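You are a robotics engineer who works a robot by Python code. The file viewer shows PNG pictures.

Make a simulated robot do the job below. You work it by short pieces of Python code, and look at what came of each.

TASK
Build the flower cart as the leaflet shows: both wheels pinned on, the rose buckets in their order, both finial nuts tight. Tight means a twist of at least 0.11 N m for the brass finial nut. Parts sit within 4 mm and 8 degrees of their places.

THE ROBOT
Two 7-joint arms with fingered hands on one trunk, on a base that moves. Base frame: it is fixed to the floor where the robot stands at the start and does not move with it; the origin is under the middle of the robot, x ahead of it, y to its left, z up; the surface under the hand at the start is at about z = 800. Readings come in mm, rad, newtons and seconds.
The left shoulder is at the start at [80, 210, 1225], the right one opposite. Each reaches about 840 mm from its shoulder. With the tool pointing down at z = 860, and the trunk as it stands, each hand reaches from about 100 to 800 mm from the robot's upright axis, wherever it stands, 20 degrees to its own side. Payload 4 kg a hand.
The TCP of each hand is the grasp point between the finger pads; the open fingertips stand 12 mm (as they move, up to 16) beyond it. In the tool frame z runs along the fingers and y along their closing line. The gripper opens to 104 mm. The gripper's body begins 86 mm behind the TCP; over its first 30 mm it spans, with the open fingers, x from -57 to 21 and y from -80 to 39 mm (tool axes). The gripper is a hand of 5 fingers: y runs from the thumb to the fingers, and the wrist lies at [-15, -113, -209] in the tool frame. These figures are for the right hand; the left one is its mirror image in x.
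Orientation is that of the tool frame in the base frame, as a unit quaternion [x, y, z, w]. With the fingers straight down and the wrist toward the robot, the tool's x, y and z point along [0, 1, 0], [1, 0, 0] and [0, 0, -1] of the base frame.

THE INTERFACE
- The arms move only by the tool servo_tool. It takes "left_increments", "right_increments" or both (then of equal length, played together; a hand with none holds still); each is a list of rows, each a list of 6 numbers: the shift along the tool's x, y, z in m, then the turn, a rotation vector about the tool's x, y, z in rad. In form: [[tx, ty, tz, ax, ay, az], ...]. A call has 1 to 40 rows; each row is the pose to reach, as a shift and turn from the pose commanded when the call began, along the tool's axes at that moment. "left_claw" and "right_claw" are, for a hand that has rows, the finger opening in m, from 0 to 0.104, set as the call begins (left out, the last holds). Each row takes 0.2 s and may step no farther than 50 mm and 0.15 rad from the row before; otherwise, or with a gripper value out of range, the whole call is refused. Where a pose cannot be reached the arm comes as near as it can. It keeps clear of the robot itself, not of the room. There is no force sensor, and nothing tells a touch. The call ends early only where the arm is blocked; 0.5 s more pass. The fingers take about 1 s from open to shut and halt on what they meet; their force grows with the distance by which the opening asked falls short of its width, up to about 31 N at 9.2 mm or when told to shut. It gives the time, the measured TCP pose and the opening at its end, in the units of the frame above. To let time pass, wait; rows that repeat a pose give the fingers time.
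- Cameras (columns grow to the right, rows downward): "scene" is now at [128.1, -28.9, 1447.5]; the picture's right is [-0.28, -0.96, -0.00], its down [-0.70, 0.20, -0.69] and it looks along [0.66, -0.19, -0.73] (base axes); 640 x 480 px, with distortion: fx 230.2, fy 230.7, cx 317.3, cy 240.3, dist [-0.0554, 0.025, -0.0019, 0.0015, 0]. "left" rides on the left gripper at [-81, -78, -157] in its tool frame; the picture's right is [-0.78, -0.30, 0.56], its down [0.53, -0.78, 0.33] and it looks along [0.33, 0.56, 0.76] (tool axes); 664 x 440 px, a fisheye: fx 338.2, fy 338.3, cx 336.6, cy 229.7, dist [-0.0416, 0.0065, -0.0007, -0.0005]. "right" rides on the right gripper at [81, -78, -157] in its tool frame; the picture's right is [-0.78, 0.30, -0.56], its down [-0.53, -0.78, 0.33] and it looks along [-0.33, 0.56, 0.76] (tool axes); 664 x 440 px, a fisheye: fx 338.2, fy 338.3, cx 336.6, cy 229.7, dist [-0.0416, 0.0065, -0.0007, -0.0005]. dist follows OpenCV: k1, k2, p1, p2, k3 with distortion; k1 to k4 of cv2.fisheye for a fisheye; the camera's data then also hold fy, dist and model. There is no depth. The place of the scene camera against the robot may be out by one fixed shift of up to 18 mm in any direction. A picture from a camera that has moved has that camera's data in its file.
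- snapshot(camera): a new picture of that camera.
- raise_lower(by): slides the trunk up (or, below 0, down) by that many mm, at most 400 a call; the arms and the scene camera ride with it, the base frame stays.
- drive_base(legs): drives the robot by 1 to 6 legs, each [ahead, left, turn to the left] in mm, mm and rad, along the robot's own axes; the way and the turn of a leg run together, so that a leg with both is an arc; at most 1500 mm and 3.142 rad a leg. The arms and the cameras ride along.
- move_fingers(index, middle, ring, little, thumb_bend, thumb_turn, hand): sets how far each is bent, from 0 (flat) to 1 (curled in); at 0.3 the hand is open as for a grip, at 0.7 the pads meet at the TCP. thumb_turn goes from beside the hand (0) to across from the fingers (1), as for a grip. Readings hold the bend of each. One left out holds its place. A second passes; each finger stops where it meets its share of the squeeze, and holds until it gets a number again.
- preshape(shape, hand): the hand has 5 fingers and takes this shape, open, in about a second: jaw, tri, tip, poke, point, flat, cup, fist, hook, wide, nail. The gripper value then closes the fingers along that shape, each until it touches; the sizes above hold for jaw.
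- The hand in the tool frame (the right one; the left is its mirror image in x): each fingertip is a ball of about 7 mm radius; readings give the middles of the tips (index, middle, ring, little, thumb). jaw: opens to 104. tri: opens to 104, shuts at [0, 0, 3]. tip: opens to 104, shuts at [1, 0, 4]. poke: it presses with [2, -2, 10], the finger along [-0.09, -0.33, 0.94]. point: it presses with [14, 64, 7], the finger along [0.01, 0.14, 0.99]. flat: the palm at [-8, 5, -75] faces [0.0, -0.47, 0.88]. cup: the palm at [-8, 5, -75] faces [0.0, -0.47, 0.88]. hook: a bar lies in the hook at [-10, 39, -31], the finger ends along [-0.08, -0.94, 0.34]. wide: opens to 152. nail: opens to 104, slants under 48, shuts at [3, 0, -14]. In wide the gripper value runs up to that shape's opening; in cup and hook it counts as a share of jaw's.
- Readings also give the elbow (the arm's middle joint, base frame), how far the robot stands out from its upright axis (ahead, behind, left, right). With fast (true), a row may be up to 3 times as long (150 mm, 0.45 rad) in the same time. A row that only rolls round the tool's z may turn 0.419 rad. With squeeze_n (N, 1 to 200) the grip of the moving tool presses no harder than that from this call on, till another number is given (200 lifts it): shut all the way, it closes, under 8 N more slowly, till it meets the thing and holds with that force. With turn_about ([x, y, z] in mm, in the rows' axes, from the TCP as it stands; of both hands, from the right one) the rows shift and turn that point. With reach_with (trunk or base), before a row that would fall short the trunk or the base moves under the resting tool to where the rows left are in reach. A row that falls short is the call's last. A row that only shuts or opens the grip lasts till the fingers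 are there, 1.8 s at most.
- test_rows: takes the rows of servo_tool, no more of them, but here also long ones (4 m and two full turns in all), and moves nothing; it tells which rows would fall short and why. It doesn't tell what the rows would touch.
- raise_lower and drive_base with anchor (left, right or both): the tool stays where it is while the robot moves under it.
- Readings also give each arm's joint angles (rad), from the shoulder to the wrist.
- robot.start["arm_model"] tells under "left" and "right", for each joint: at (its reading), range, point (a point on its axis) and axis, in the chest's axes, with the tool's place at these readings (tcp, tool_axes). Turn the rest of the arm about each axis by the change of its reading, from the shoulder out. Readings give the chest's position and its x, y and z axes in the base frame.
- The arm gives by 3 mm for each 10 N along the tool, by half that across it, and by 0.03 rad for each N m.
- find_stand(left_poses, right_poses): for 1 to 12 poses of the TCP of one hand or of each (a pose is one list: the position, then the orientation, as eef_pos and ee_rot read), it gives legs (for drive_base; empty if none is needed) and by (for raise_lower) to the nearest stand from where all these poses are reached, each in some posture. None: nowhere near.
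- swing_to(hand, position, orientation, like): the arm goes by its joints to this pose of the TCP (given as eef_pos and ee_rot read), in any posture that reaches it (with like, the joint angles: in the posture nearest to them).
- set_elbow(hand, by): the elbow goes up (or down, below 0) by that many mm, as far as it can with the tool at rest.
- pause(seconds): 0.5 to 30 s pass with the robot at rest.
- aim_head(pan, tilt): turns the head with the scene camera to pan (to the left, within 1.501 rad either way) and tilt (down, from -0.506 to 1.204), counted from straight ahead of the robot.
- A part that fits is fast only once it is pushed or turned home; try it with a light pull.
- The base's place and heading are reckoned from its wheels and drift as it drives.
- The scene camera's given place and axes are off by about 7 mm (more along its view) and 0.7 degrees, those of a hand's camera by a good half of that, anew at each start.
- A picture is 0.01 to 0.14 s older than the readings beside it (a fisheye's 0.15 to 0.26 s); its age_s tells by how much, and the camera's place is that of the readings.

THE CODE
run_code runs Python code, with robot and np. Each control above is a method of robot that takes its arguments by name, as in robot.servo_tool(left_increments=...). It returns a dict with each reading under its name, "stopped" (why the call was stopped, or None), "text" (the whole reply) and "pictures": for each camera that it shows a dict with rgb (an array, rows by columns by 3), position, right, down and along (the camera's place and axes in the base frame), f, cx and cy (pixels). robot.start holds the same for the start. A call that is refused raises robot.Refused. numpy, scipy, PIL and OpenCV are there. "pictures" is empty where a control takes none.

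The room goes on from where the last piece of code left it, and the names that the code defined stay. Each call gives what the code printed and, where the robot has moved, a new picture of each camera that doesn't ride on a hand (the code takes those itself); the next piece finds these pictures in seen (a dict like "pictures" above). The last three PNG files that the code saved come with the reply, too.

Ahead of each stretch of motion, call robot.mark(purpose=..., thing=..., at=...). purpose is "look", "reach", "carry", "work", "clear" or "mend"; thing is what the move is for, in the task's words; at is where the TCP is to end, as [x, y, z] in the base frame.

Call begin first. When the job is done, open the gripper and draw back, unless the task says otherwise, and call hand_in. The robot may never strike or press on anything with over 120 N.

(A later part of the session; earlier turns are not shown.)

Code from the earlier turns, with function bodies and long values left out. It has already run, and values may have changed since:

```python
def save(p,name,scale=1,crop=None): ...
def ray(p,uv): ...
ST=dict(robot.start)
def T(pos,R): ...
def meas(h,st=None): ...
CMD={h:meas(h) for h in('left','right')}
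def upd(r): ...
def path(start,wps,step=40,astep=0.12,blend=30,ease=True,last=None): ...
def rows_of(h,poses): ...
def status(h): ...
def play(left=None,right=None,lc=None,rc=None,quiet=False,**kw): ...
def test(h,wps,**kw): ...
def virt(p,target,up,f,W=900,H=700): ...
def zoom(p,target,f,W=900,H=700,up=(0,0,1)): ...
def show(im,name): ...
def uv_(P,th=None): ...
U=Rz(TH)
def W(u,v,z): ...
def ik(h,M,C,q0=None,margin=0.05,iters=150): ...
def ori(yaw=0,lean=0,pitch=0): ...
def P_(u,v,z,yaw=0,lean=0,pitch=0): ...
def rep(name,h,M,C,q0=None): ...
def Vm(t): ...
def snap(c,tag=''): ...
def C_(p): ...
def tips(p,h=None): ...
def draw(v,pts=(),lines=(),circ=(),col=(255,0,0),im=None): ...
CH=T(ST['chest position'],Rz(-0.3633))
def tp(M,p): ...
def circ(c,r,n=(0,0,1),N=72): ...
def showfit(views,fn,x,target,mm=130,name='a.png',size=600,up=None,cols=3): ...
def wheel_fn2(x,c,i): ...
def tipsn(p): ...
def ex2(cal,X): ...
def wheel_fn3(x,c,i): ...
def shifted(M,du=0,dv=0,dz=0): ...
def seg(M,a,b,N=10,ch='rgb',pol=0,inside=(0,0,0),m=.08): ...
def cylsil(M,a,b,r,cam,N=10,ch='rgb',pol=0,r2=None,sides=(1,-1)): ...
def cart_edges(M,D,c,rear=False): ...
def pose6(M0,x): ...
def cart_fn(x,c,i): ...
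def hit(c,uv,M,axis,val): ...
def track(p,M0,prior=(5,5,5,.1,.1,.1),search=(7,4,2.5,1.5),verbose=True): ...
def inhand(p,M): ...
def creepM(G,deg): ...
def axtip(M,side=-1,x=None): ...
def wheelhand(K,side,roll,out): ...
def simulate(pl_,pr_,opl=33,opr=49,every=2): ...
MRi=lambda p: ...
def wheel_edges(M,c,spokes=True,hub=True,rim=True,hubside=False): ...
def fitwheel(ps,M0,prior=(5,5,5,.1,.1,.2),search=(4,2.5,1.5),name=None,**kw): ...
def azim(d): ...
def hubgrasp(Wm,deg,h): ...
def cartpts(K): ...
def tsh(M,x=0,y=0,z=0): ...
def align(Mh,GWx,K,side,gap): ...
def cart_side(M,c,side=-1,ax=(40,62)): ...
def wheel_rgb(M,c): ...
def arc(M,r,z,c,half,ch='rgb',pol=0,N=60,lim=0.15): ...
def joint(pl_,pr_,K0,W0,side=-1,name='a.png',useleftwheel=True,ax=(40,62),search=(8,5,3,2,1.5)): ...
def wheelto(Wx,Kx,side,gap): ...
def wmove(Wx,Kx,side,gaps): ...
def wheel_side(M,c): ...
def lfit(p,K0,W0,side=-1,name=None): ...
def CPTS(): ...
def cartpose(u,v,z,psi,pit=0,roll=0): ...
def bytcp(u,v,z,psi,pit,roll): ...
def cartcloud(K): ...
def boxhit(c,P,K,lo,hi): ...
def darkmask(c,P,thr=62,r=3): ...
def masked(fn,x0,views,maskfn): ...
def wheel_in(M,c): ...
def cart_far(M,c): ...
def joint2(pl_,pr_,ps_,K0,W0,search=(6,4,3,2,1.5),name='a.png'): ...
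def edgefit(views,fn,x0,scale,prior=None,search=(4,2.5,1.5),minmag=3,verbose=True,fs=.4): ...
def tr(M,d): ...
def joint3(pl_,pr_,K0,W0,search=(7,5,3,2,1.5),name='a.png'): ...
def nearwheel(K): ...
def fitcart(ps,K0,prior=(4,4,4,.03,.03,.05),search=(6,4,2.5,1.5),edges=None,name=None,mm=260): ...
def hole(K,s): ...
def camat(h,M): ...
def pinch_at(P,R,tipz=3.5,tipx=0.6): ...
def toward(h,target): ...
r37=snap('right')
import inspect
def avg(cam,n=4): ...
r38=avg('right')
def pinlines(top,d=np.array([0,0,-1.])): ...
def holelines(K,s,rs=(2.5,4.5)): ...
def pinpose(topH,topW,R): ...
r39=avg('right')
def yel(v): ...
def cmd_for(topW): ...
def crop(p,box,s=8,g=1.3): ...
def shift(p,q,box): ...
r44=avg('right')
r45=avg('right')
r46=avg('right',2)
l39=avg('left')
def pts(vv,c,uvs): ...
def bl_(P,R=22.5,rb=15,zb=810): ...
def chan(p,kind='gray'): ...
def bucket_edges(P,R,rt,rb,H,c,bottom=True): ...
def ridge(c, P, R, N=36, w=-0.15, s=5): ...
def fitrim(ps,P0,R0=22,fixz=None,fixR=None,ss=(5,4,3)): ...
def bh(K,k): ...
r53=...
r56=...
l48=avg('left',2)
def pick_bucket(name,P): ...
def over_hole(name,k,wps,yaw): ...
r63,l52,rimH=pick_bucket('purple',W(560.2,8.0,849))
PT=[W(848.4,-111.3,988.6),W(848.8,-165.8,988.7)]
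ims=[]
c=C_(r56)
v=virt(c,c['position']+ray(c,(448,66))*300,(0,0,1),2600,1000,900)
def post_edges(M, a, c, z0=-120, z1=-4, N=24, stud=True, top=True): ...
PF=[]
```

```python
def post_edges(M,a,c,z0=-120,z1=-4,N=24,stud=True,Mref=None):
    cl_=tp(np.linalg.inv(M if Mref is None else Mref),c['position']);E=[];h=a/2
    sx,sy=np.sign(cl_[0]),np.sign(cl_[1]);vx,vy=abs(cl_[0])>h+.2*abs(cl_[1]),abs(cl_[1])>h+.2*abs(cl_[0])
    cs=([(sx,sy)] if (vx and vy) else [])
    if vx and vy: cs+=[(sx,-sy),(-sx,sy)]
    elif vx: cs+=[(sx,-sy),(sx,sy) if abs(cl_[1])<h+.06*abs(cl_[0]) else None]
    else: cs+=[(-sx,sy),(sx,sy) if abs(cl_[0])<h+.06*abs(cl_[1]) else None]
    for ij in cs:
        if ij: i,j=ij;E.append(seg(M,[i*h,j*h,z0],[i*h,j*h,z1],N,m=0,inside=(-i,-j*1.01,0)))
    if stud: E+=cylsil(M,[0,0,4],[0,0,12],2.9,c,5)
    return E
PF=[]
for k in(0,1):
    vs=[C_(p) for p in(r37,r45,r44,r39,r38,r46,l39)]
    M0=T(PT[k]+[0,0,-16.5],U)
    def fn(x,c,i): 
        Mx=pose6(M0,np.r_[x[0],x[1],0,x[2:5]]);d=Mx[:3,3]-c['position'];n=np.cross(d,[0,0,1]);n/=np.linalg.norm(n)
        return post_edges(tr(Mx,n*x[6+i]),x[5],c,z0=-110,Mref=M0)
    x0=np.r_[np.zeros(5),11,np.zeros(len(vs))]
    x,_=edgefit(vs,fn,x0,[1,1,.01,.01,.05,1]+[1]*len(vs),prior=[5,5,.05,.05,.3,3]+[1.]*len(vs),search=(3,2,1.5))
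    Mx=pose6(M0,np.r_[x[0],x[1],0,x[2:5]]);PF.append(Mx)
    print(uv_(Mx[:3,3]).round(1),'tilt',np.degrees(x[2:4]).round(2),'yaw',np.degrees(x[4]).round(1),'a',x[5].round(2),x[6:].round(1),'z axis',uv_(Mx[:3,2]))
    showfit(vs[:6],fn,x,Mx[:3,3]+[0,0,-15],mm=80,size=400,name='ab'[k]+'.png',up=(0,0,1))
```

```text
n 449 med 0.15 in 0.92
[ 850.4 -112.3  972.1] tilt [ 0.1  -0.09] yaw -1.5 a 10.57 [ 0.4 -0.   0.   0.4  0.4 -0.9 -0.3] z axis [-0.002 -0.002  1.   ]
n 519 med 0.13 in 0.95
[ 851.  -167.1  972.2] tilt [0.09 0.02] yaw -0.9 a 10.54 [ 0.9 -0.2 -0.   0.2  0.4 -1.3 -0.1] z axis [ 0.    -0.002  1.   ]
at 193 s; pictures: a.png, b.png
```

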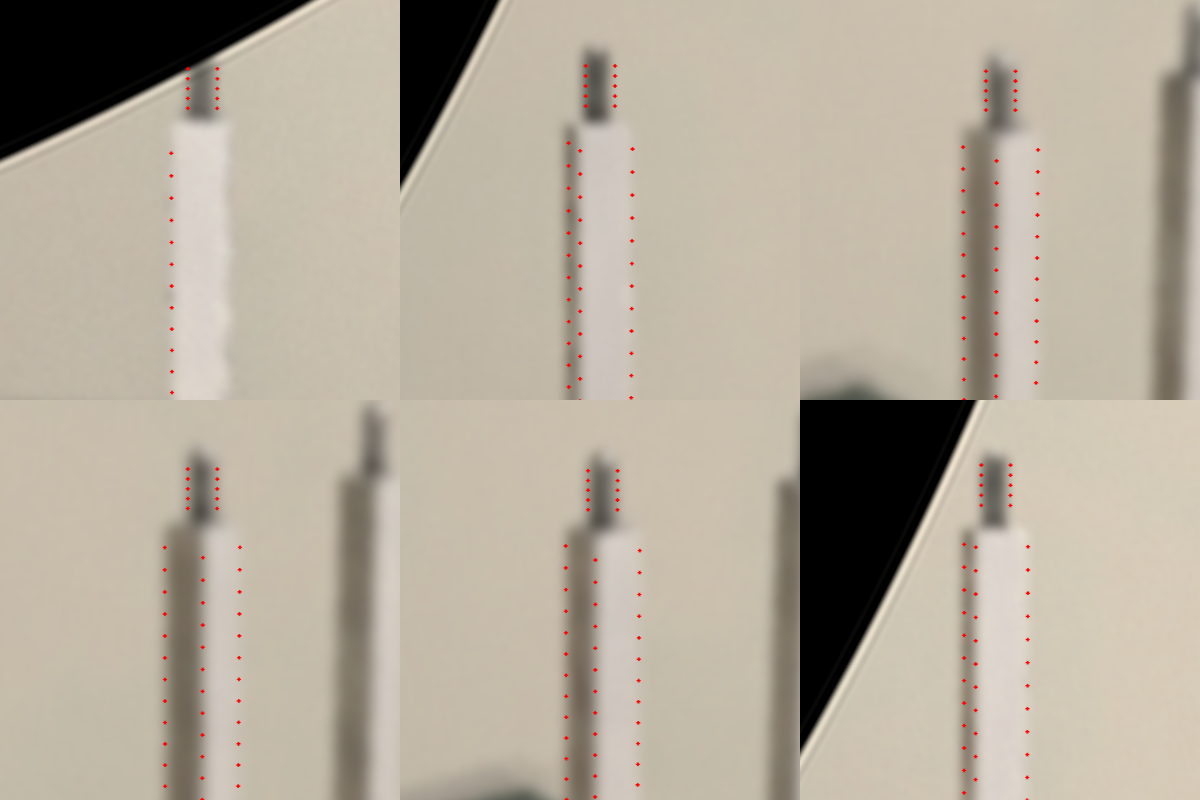

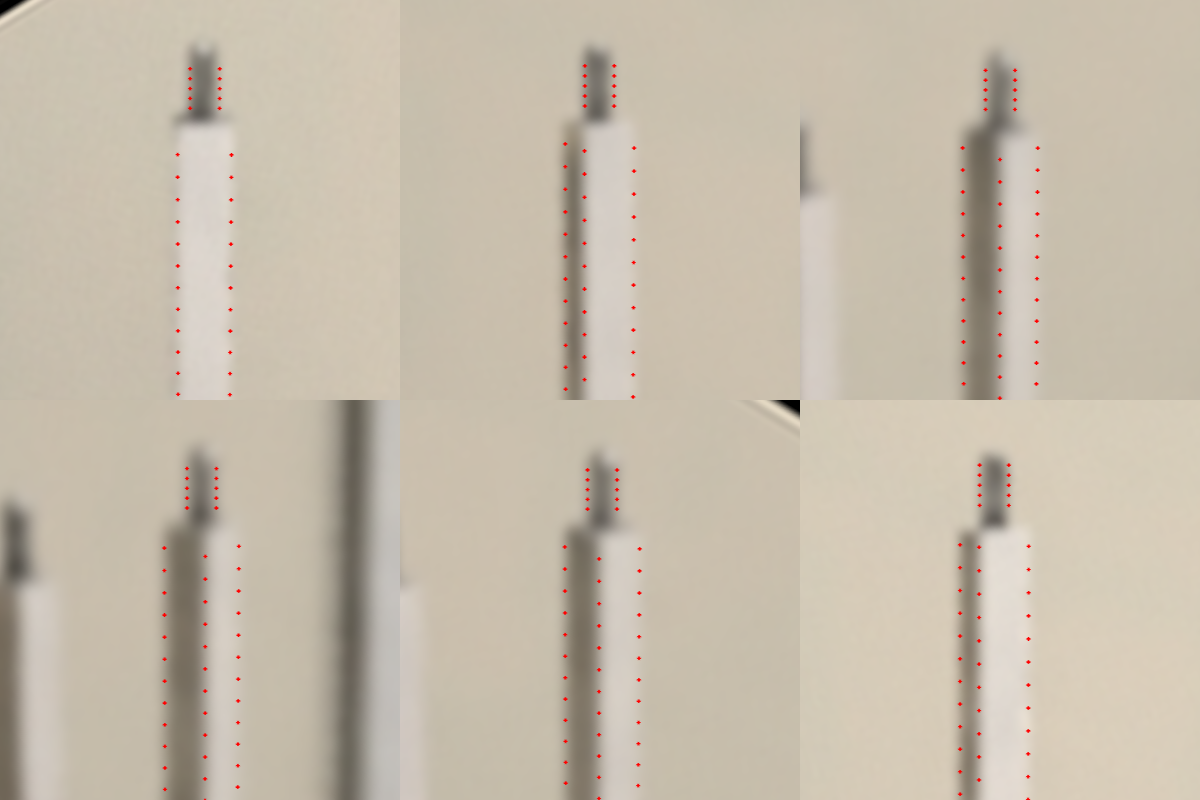

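```python
for dz in(180,230):
    C=tr(CH,[0,0,dz]);print('--- dz',dz)
    rep('Lpark','left',CMD['left'],C,ST['left_joint angles'])
    q0=ST['right_joint angles']
    for n,M in[('post1',P_(850,-112,945)),('post2up',P_(851,-167,1060)),('front0',P_(550,254,1060)),('front90',P_(550,254,1060,90)),('rear0',P_(736,254,1060)),('rear90',P_(736,254,1060,90)),('awn',P_(691,25,830)),('awnpl',P_(643,254,1075,90)),('nut1',P_(613,-181,823)),('nut2',P_(539,-116,823))]:
        rep(n,'right',M,C,q0)
    for u in(550,736):
        q=q0;out=[]
        for y in list(range(45,200,15)):
            q,e,Pw=ik('right',P_(u,254.5,1045,y),C,q,iters=60);out.append((y,round(e[0]),round(e[1],2)))
        q=q0
        for y in list(range(30,-140,-15)):
            q,e,Pw=ik('right',P_(u,254.5,1045,y),C,q,iters=60);out.append((y,round(e[0]),round(e[1],2)))
        print(u,[o[0] for o in sorted(out) if o[1]<2 and o[2]<.02])
```

```text
--- dz 180
Lpark       l err 0 0.00 q [ 1.48  0.56 -0.87  1.15  1.36 -1.73 -1.08] elb [ 291.  503. 1144.] wr [ 531.  683. 1151.]
post1       r err 0 0.00 q [ 0.25  0.69 -0.36  0.82  0.25 -0.83 -0.04] elb [ 436. -123. 1162.] wr [ 737. -127. 1154.]
post2up     r err 0 0.00 q [ 0.39  0.8  -0.36  1.04  0.34 -1.15 -0.12] elb [ 451. -156. 1183.] wr [ 738. -182. 1269.]
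front0      r err 0 0.00 q [-0.77  0.39 -0.43  1.67 -0.43 -1.73  1.02] elb [ 348.   -7. 1121.] wr [ 437.  239. 1269.]
front90     r err 0 0.00 q [ 0.05  0.58 -0.98  1.62  0.85 -1.37 -0.55] elb [ 423.  -96. 1149.] wr [ 565.  141. 1269.]
rear0       r err 0 0.00 q [-0.48  0.77 -0.5   1.13 -0.15 -1.4   0.88] elb [ 451.    9. 1178.] wr [ 623.  239. 1269.]
rear90      r err 0 0.00 q [-0.2   1.   -0.68  0.77  1.11 -1.28 -1.02] elb [ 513.  -40. 1232.] wr [ 751.  141. 1269.]
awn         r err 0 0.00 q [ 0.12  0.16 -0.5   1.13 -0.21 -0.68  0.48] elb [ 299.  -80. 1107.] wr [ 578.   10. 1039.]
awnpl       r err 0 0.00 q [-0.02  0.82 -0.89  1.29  1.05 -1.33 -0.71] elb [ 481.  -85. 1193.] wr [ 658.  141. 1284.]
nut1        r err 0 0.00 q [ 0.65 -0.03 -0.17  1.28  0.46 -0.73 -0.79] elb [ 247.  -51. 1106.] wr [ 500. -196. 1032.]
nut2        r err 0 0.00 q [ 0.49 -0.33 -0.08  1.51  0.42 -0.63 -0.74] elb [ 168.   -8. 1128.] wr [ 426. -131. 1032.]
550 [-135, -120, -105, -90, -75, -60, -45, -30, -15, 0, 15, 30, 45, 60, 75, 90, 105, 120, 135, 150, 165, 180, 195]
736 [-60, -45, -30, -15, 0, 15, 30, 45, 60, 75, 90, 105]
--- dz 230
Lpark       l err 0 0.00 q [ 1.41  0.53 -0.8   0.98  1.29 -1.67 -1.23] elb [ 301.  493. 1189.] wr [ 531.  683. 1151.]
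post1       r err 0 0.00 q [ 0.22  0.7  -0.36  0.62  0.28 -0.66 -0.07] elb [ 442. -118. 1215.] wr [ 737. -127. 1154.]
post2up     r err 0 0.00 q [ 0.37  0.75 -0.34  0.94  0.33 -1.02 -0.15] elb [ 442. -147. 1224.] wr [ 738. -182. 1269.]
front0      r err 0 0.00 q [-0.68  0.33 -0.54  1.58 -0.42 -1.59  1.11] elb [ 340.  -26. 1166.] wr [ 437.  239. 1269.]
front90     r err 0 0.00 q [-0.    0.45 -0.88  1.53  0.76 -1.31 -0.69] elb [ 388.  -86. 1180.] wr [ 565.  141. 1269.]
rear0       r err 0 0.00 q [-0.49  0.72 -0.51  1.03 -0.18 -1.27  0.93] elb [ 440.    6. 1218.] wr [ 623.  239. 1269.]
rear90      r err 0 0.00 q [-0.25  0.95 -0.63  0.65  1.08 -1.19 -1.13] elb [ 503.  -29. 1269.] wr [ 751.  141. 1269.]
awn         r err 0 0.00 q [ 0.05  0.22 -0.48  0.9  -0.29 -0.51  0.62] elb [ 317.  -79. 1159.] wr [ 578.   10. 1039.]
awnpl       r err 0 0.00 q [-0.07  0.72 -0.82  1.2   0.97 -1.27 -0.82] elb [ 458.  -75. 1221.] wr [ 658.  141. 1284.]
nut1        r err 0 0.00 q [ 0.63  0.03 -0.16  1.05  0.57 -0.58 -0.91] elb [ 260.  -62. 1155.] wr [ 500. -196. 1032.]
nut2        r err 0 0.00 q [ 0.44 -0.27 -0.05  1.29  0.54 -0.49 -0.85] elb [ 183.  -21. 1171.] wr [ 426. -131. 1032.]
550 [-120, -105, -90, -75, -60, -45, -30, -15, 0, 15, 30, 45, 60, 75, 90, 105, 120, 135, 150, 165, 180, 195]
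736 [-45, -30, -15, 0, 15, 30, 45, 60, 75, 90, 105]
at 193 s; pictures: none, as the robot has not moved
```

```python
A=shifted(CMD['right'],0.2,0.5,-34)
robot.mark(purpose='carry',thing='purple rose bucket',at=list(A[:3,3]))
ps=path(CMD['right'],[A],step=10,last=3);play(right=ps)
print(ST['right_fingertips'])
robot.mark(purpose='clear',thing='purple rose bucket',at=list(shifted(A,0,0,160)[:3,3]))
play(right=[A],rc=52,quiet=True)
mR,mL=meas('right'),meas('left')
r=upd(robot.raise_lower(by=160,anchor='left'));print(r['stopped'],r['text'][:300])
print(uv_(meas('right')[:3,3]-mR[:3,3]),uv_(meas('left')[:3,3]-mL[:3,3]),ST['chest position'])
CH=T(ST['chest position'],np.array(ST['chest axes']).T)
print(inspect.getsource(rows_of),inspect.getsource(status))
l54=avg('left');r65=avg('right',2);save(l54,'a.png',2);save(r65,'b.png',2)
```

```text
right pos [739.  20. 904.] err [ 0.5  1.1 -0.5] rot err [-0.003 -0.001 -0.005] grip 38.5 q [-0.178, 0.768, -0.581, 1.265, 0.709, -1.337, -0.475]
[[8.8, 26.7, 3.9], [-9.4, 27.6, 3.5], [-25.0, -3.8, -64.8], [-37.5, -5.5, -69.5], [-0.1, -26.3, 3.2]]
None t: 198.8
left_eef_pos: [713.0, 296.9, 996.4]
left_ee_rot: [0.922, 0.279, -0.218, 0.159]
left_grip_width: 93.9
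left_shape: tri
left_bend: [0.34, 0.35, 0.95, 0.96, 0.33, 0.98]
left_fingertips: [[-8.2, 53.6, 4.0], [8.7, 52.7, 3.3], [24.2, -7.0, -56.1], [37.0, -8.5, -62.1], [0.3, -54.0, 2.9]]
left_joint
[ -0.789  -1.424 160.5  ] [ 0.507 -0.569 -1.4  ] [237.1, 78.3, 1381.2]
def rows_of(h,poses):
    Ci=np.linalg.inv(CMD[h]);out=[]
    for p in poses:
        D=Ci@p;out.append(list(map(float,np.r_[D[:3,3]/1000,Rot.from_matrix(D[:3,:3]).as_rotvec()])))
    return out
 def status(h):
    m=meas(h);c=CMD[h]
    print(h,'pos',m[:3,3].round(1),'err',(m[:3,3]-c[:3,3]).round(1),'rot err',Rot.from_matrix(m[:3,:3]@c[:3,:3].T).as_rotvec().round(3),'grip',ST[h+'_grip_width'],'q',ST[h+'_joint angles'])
at 199 s; pictures: scene, a.png, b.png
```

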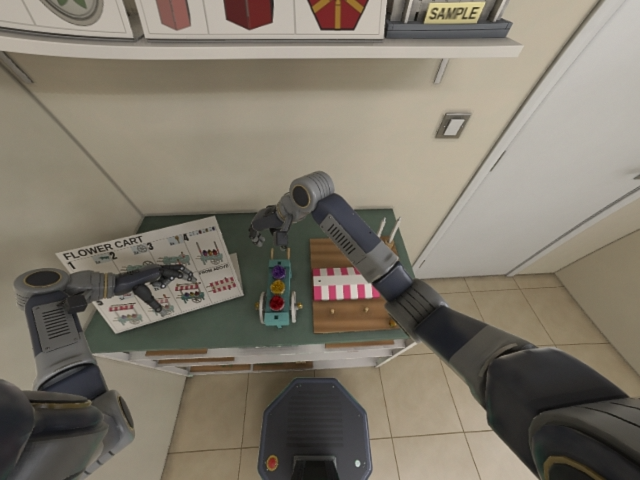

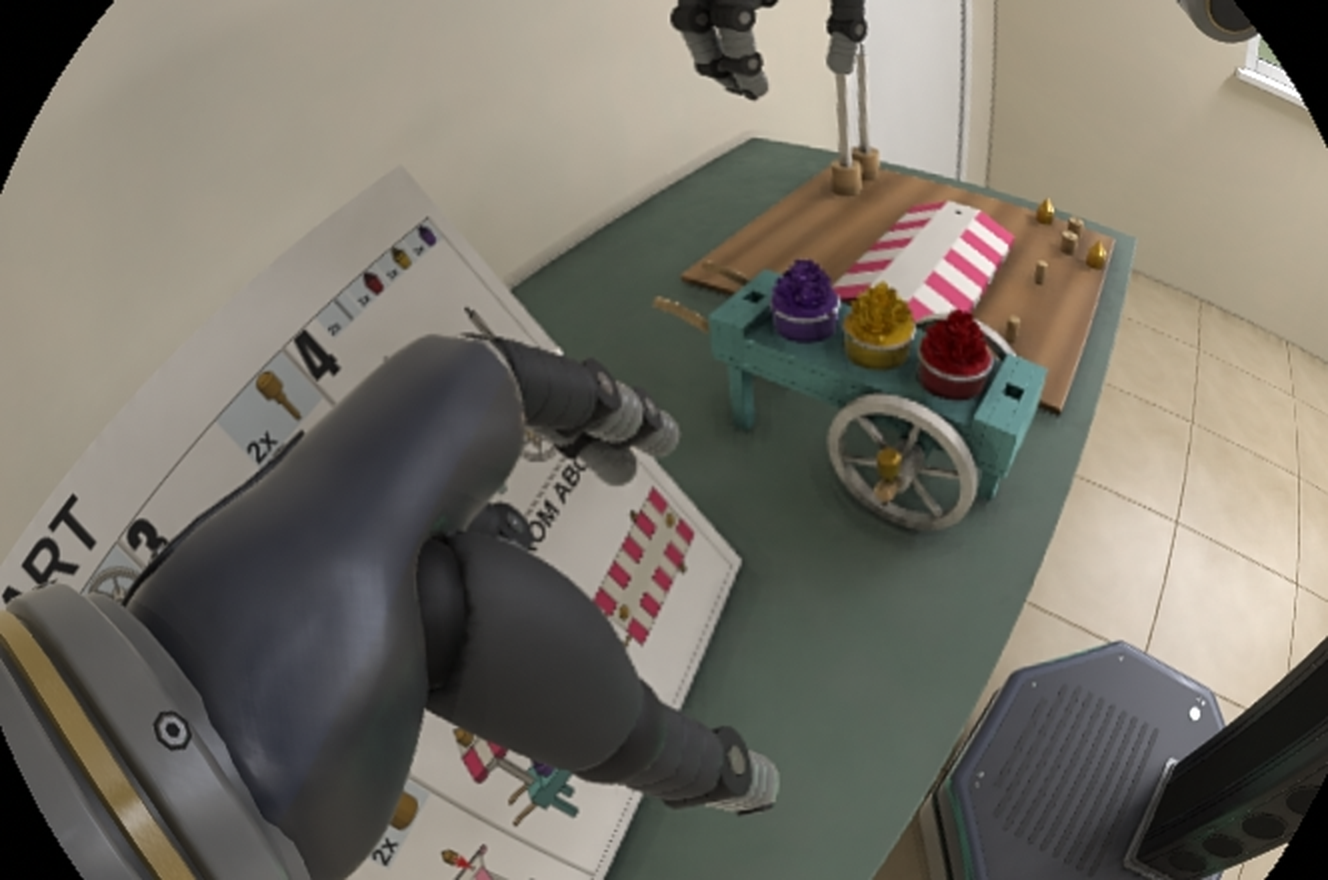

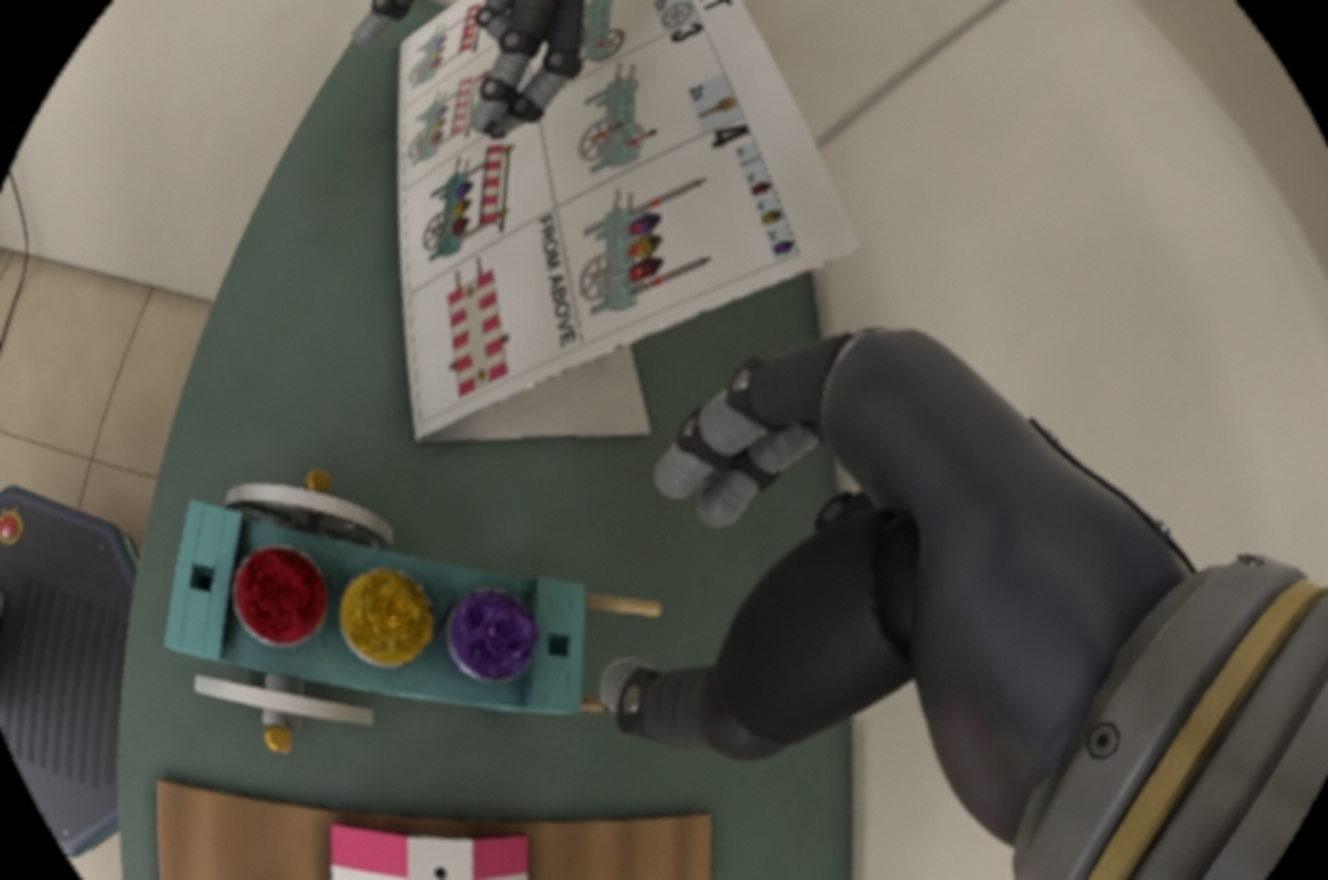

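```python
CMD['right']=shifted(CMD['right'],0,0,160)
s15=snap('scene');cs=C_(s15);Mt=T([0,0,0],U)
print('bracket foot',hit(cs,(437,82),Mt,0,1066))
for u in(850,900):print('front edge',hit(cs,(400,57),Mt,0,u))
P2=PF[1][:3,3]
prePost=pinch_at(P2+[0,0,36],ori(-1),tipz=3.3,tipx=0)
ps=path(CMD['right'],[shifted(prePost,-8,25,32),prePost],step=40,blend=35,last=11)
t=test('right',ps+[shifted(prePost,0,0,-66)]);print(t)
assert t.startswith('every row')
robot.mark(purpose='reach',thing='first post',at=list(prePost[:3,3]))
play(right=ps+[ps[-1]],rc=34);m=meas('right')
r66=avg('right',2);l55=avg('left',2);save(r66,'a.png',2);print(ST['right_fingertips'])
def postlines(M,a=10.55,L=160):
    h=a/2;q=[(h,h),(h,-h),(-h,-h),(-h,h),(h,h)]
    return [[tp(M,[x,y,z]) for x,y in q] for z in(0,-L)]+[[tp(M,[x,y,0]),tp(M,[x,y,-L])] for x,y in q[:4]]+[circ(tp(M,[0,0,15.5]),2.5,M[:3,2])]
cr=C_(r66);cl=C_(l55)
v=zoom(cr,P2,2000,700,800);vl=zoom(cl,P2,5000,700,800)
show(np.hstack([draw(v,lines=postlines(PF[1]),pts=tips(r66)[[0,1,4]]),draw(vl,lines=postlines(PF[1]),pts=tips(r66)[[0,1,4]])]),'b.png')
```

```text
bracket foot [1066.    -230.614 1325.518]
front edge [ 850.     -31.19  1440.307]
front edge [ 900.     -48.135 1427.14 ]
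every row is in reach
right fingertips at the last pose, as now bent (base frame): [[788.0, -430.0, 942.0], [782.0, -446.0, 942.0], [739.0, -449.0, 1001.0], [734.0, -459.0, 1008.0], [722.0, -416.0, 943.0]]
right pos [ 753.7 -429.4 1010.6] err [-0.2 -0.8 -0.9] rot err [0.003 0.002 0.002] grip 33.3 q [0.36, 0.759, -0.309, 0.998, 0.298, -1.093, -0.136]
[[9.1, 24.0, 3.1], [-8.9, 24.0, 4.1], [-24.9, -7.6, -55.5], [-36.5, -8.4, -61.6], [0.1, -24.8, 3.2]]
at 202 s; pictures: scene, a.png, b.png
```

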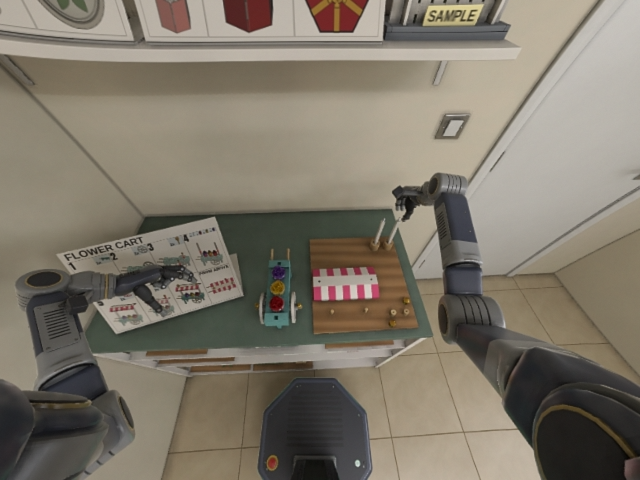

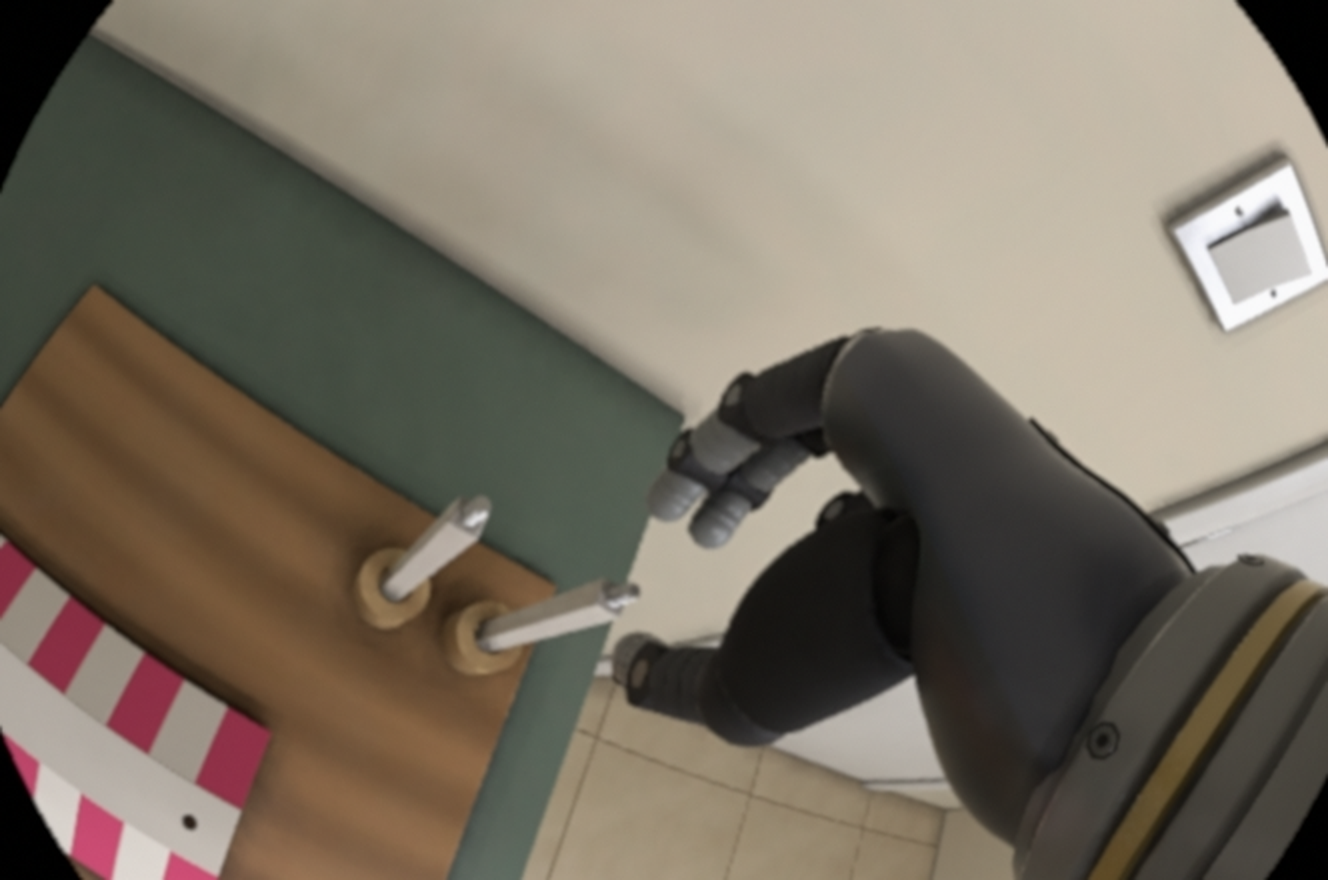

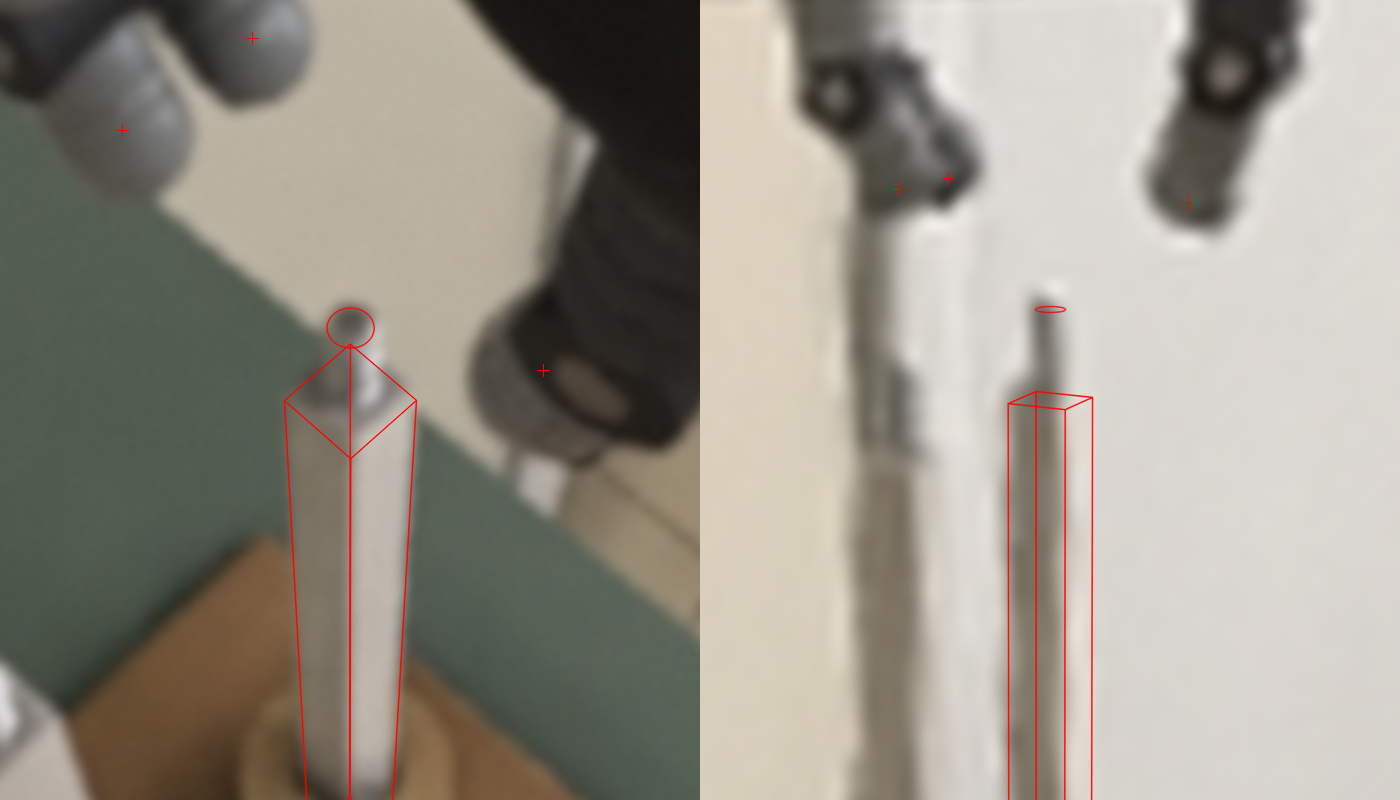

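```python
G=shifted(CMD['right'],0.3,-0.2,-65)
robot.mark(purpose='reach',thing='first post',at=list(G[:3,3]))
ps=path(CMD['right'],[G],step=20,last=6);play(right=ps,quiet=True)
play(right=[G,G],rc=3);print(ST['right_fingertips'])
r67=avg('right',2);l56=avg('left',2);m=meas('right');cr=C_(r67);cl=C_(l56)
v=zoom(cr,P2+[0,0,-30],1500,700,900);vl=zoom(cl,P2+[0,0,-50],4000,700,900)
show(np.hstack([draw(v,lines=postlines(PF[1]),pts=tips(r67)[[0,1,4]]),draw(vl,lines=postlines(PF[1]),pts=tips(r67)[[0,1,4]])]),'b.png')
```

```text
right pos [ 754.3 -428.9  945.5] err [ 0.1  0.  -1. ] rot err [0.002 0.001 0.002] grip 4.3 q [0.34, 0.719, -0.304, 0.84, 0.309, -0.899, -0.178]
[[8.2, 7.3, 3.9], [-8.8, 4.7, 1.3], [-24.8, -6.8, -60.8], [-35.9, -8.5, -67.0], [0.5, -6.9, 0.8]]
at 205 s; pictures: scene, b.png
```

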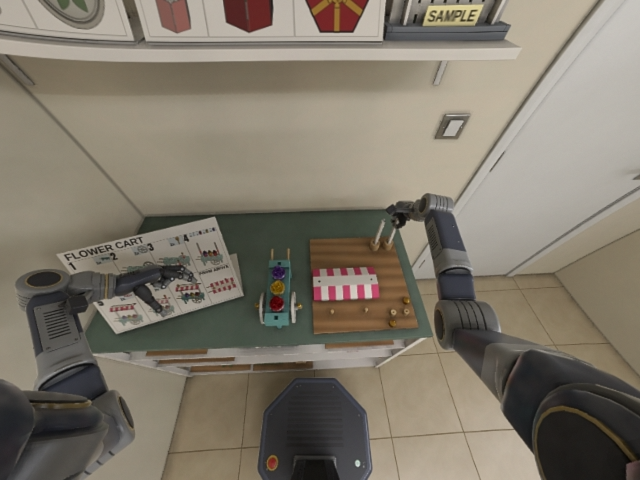

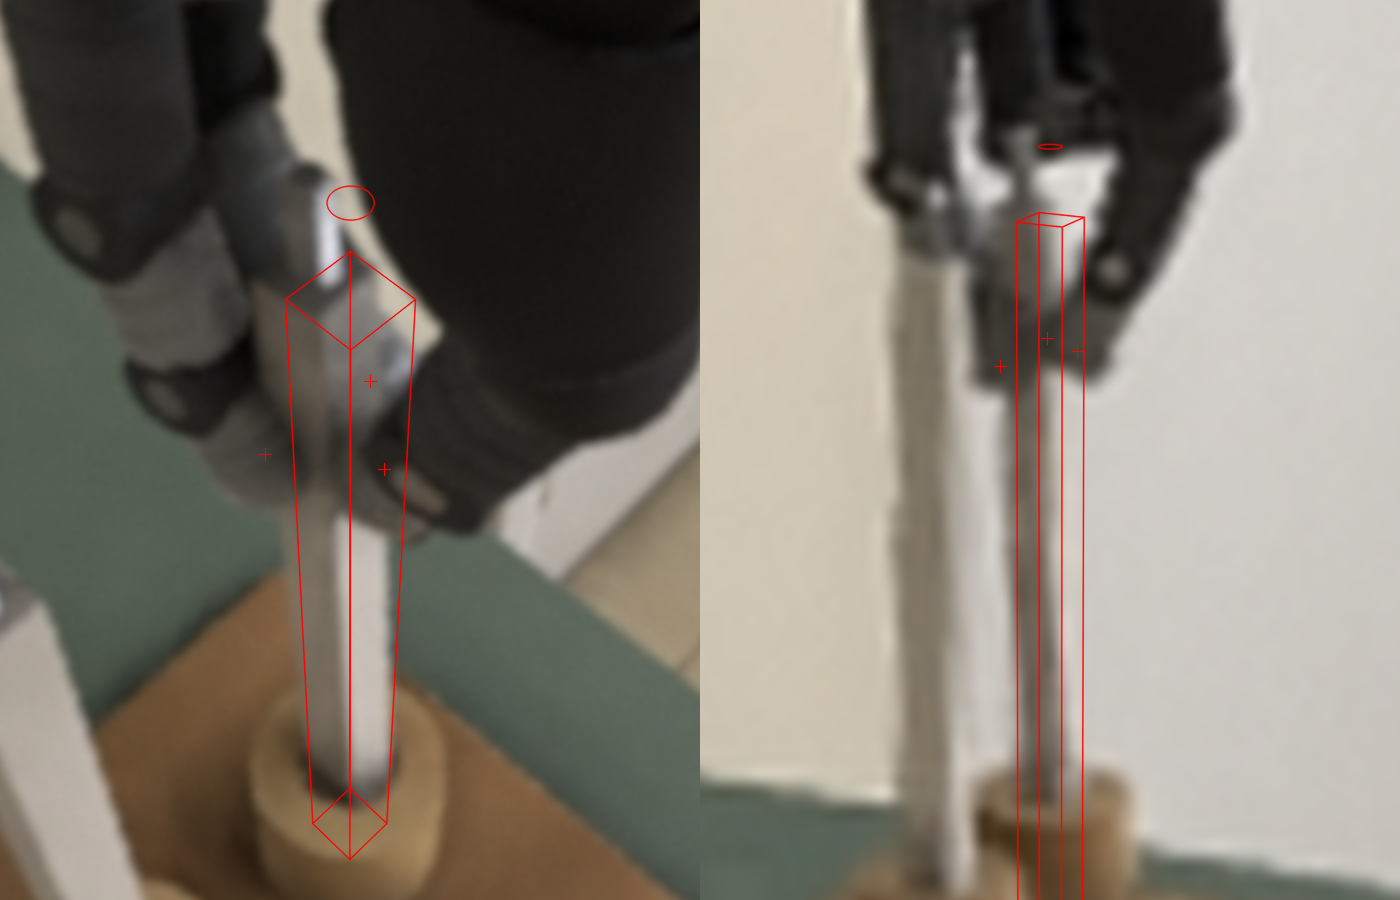

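```python
r68=avg('right');l57=avg('left');print(ST['right_fingertips'],ST['right_grip_width'],ST['right_bend'])
cr=C_(r68);v=zoom(cr,m[:3,3]+[0,0,5],2800,900,1000);im=(255*(v['rgb']/255*1.2).clip(0,1)**0.7).astype(np.uint8)
cl=C_(l57);vl=zoom(cl,m[:3,3]+[0,0,5],9000,900,1000);iml=(255*(vl['rgb']/255*1.2).clip(0,1)**0.7).astype(np.uint8)
show(np.hstack([draw(v,im=im,circ=[(t,7) for t in tips(r68)[[0,1,4]]]),iml]),'b.png')
```

```text
[[8.2, 7.3, 3.9], [-8.8, 4.7, 1.3], [-24.8, -6.8, -60.8], [-35.9, -8.5, -67.0], [0.5, -6.9, 0.8]] 4.3 [0.7, 0.71, 0.99, 1.0, 0.68, 1.0]
at 205 s; pictures: b.png
```

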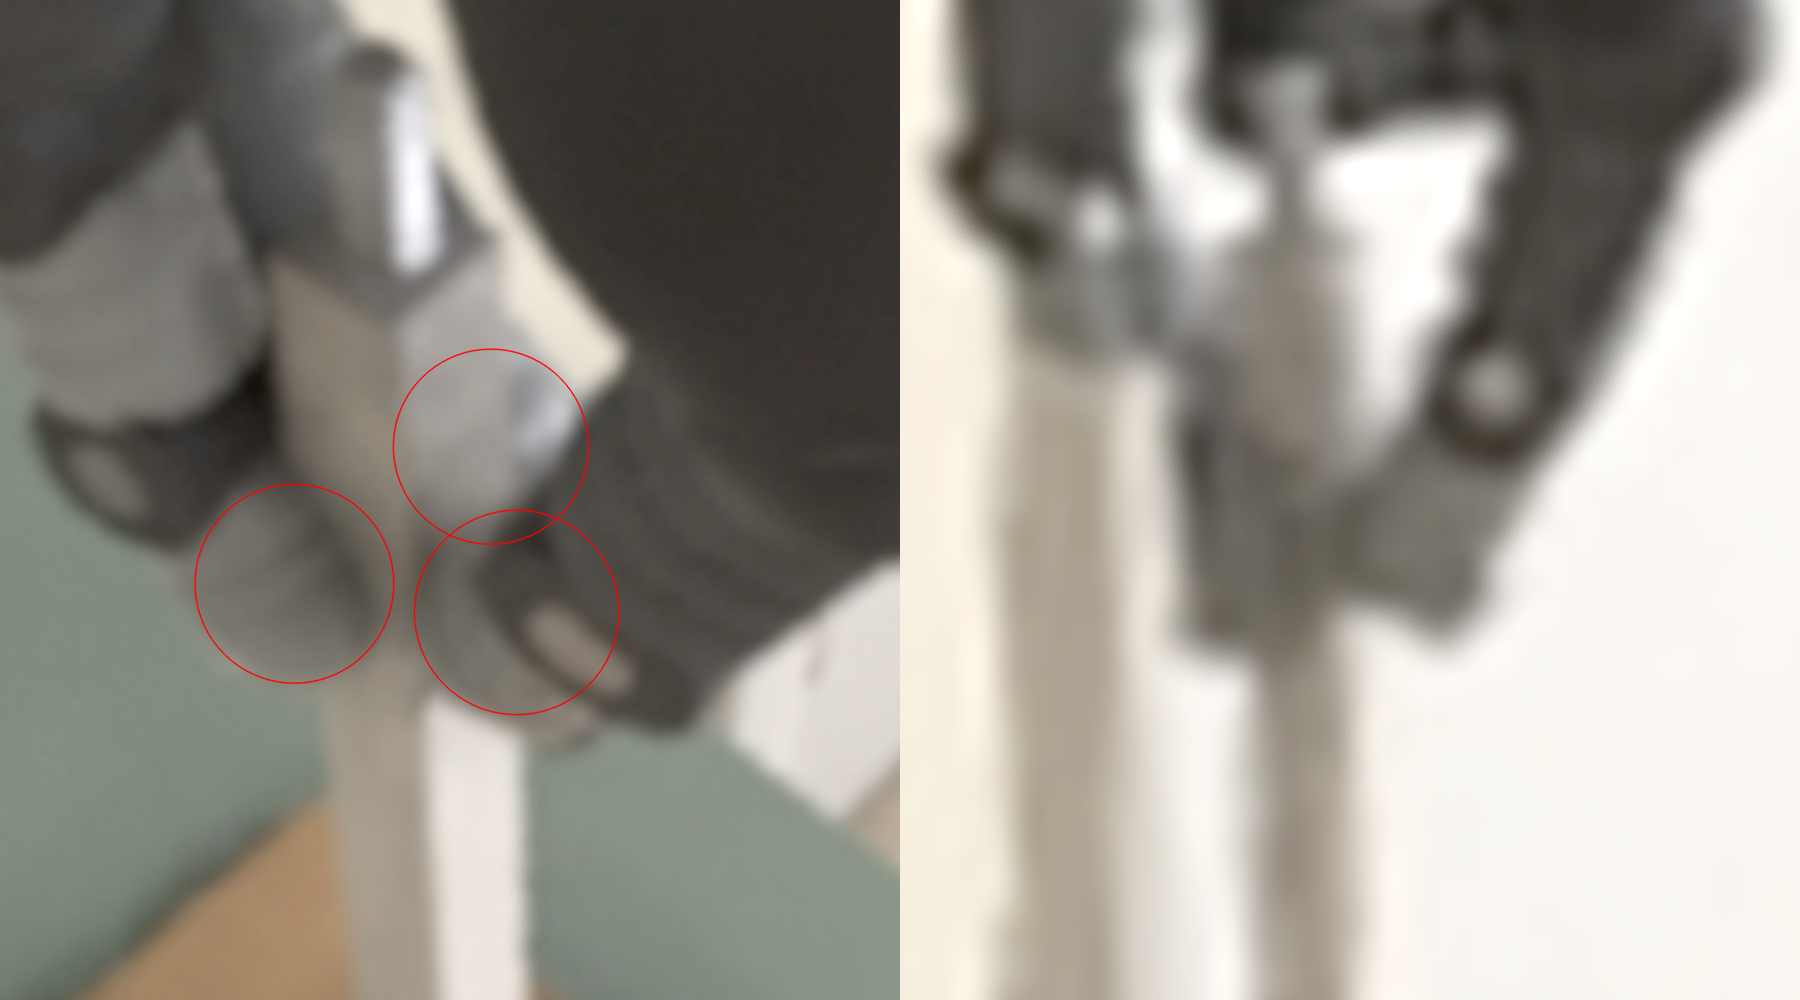

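```python
U1=shifted(G,-0.5,0,52)
robot.mark(purpose='carry',thing='first post',at=list(U1[:3,3]))
ps=path(G,[U1],step=12,last=10);play(right=ps+[ps[-1]]);print(ST['right_fingertips'])
r69=avg('right');l58=avg('left');m=meas('right');cr=C_(r69);cl=C_(l58)
Mp=shifted(PF[1],2,0,52)
v=zoom(cr,Mp[:3,3]+[0,0,-50],1500,700,1000);vl=zoom(cl,Mp[:3,3]+[0,0,-80],4000,700,1000)
show(np.hstack([v['rgb'],vl['rgb']]),'a.png')
show(np.hstack([draw(v,lines=postlines(Mp)),draw(vl,lines=postlines(Mp))]),'b.png')
```

```text
right pos [ 751.8 -427.8  998.4] err [-1.9  0.9 -0.1] rot err [0.003 0.002 0.002] grip 3.6 q [0.353, 0.745, -0.298, 0.979, 0.291, -1.061, -0.145]
[[8.2, 7.3, 3.9], [-8.8, 4.7, 2.8], [-24.8, -5.6, -61.5], [-35.8, -7.3, -66.2], [-0.3, -7.9, 1.9]]
at 207 s; pictures: scene, a.png, b.png
```

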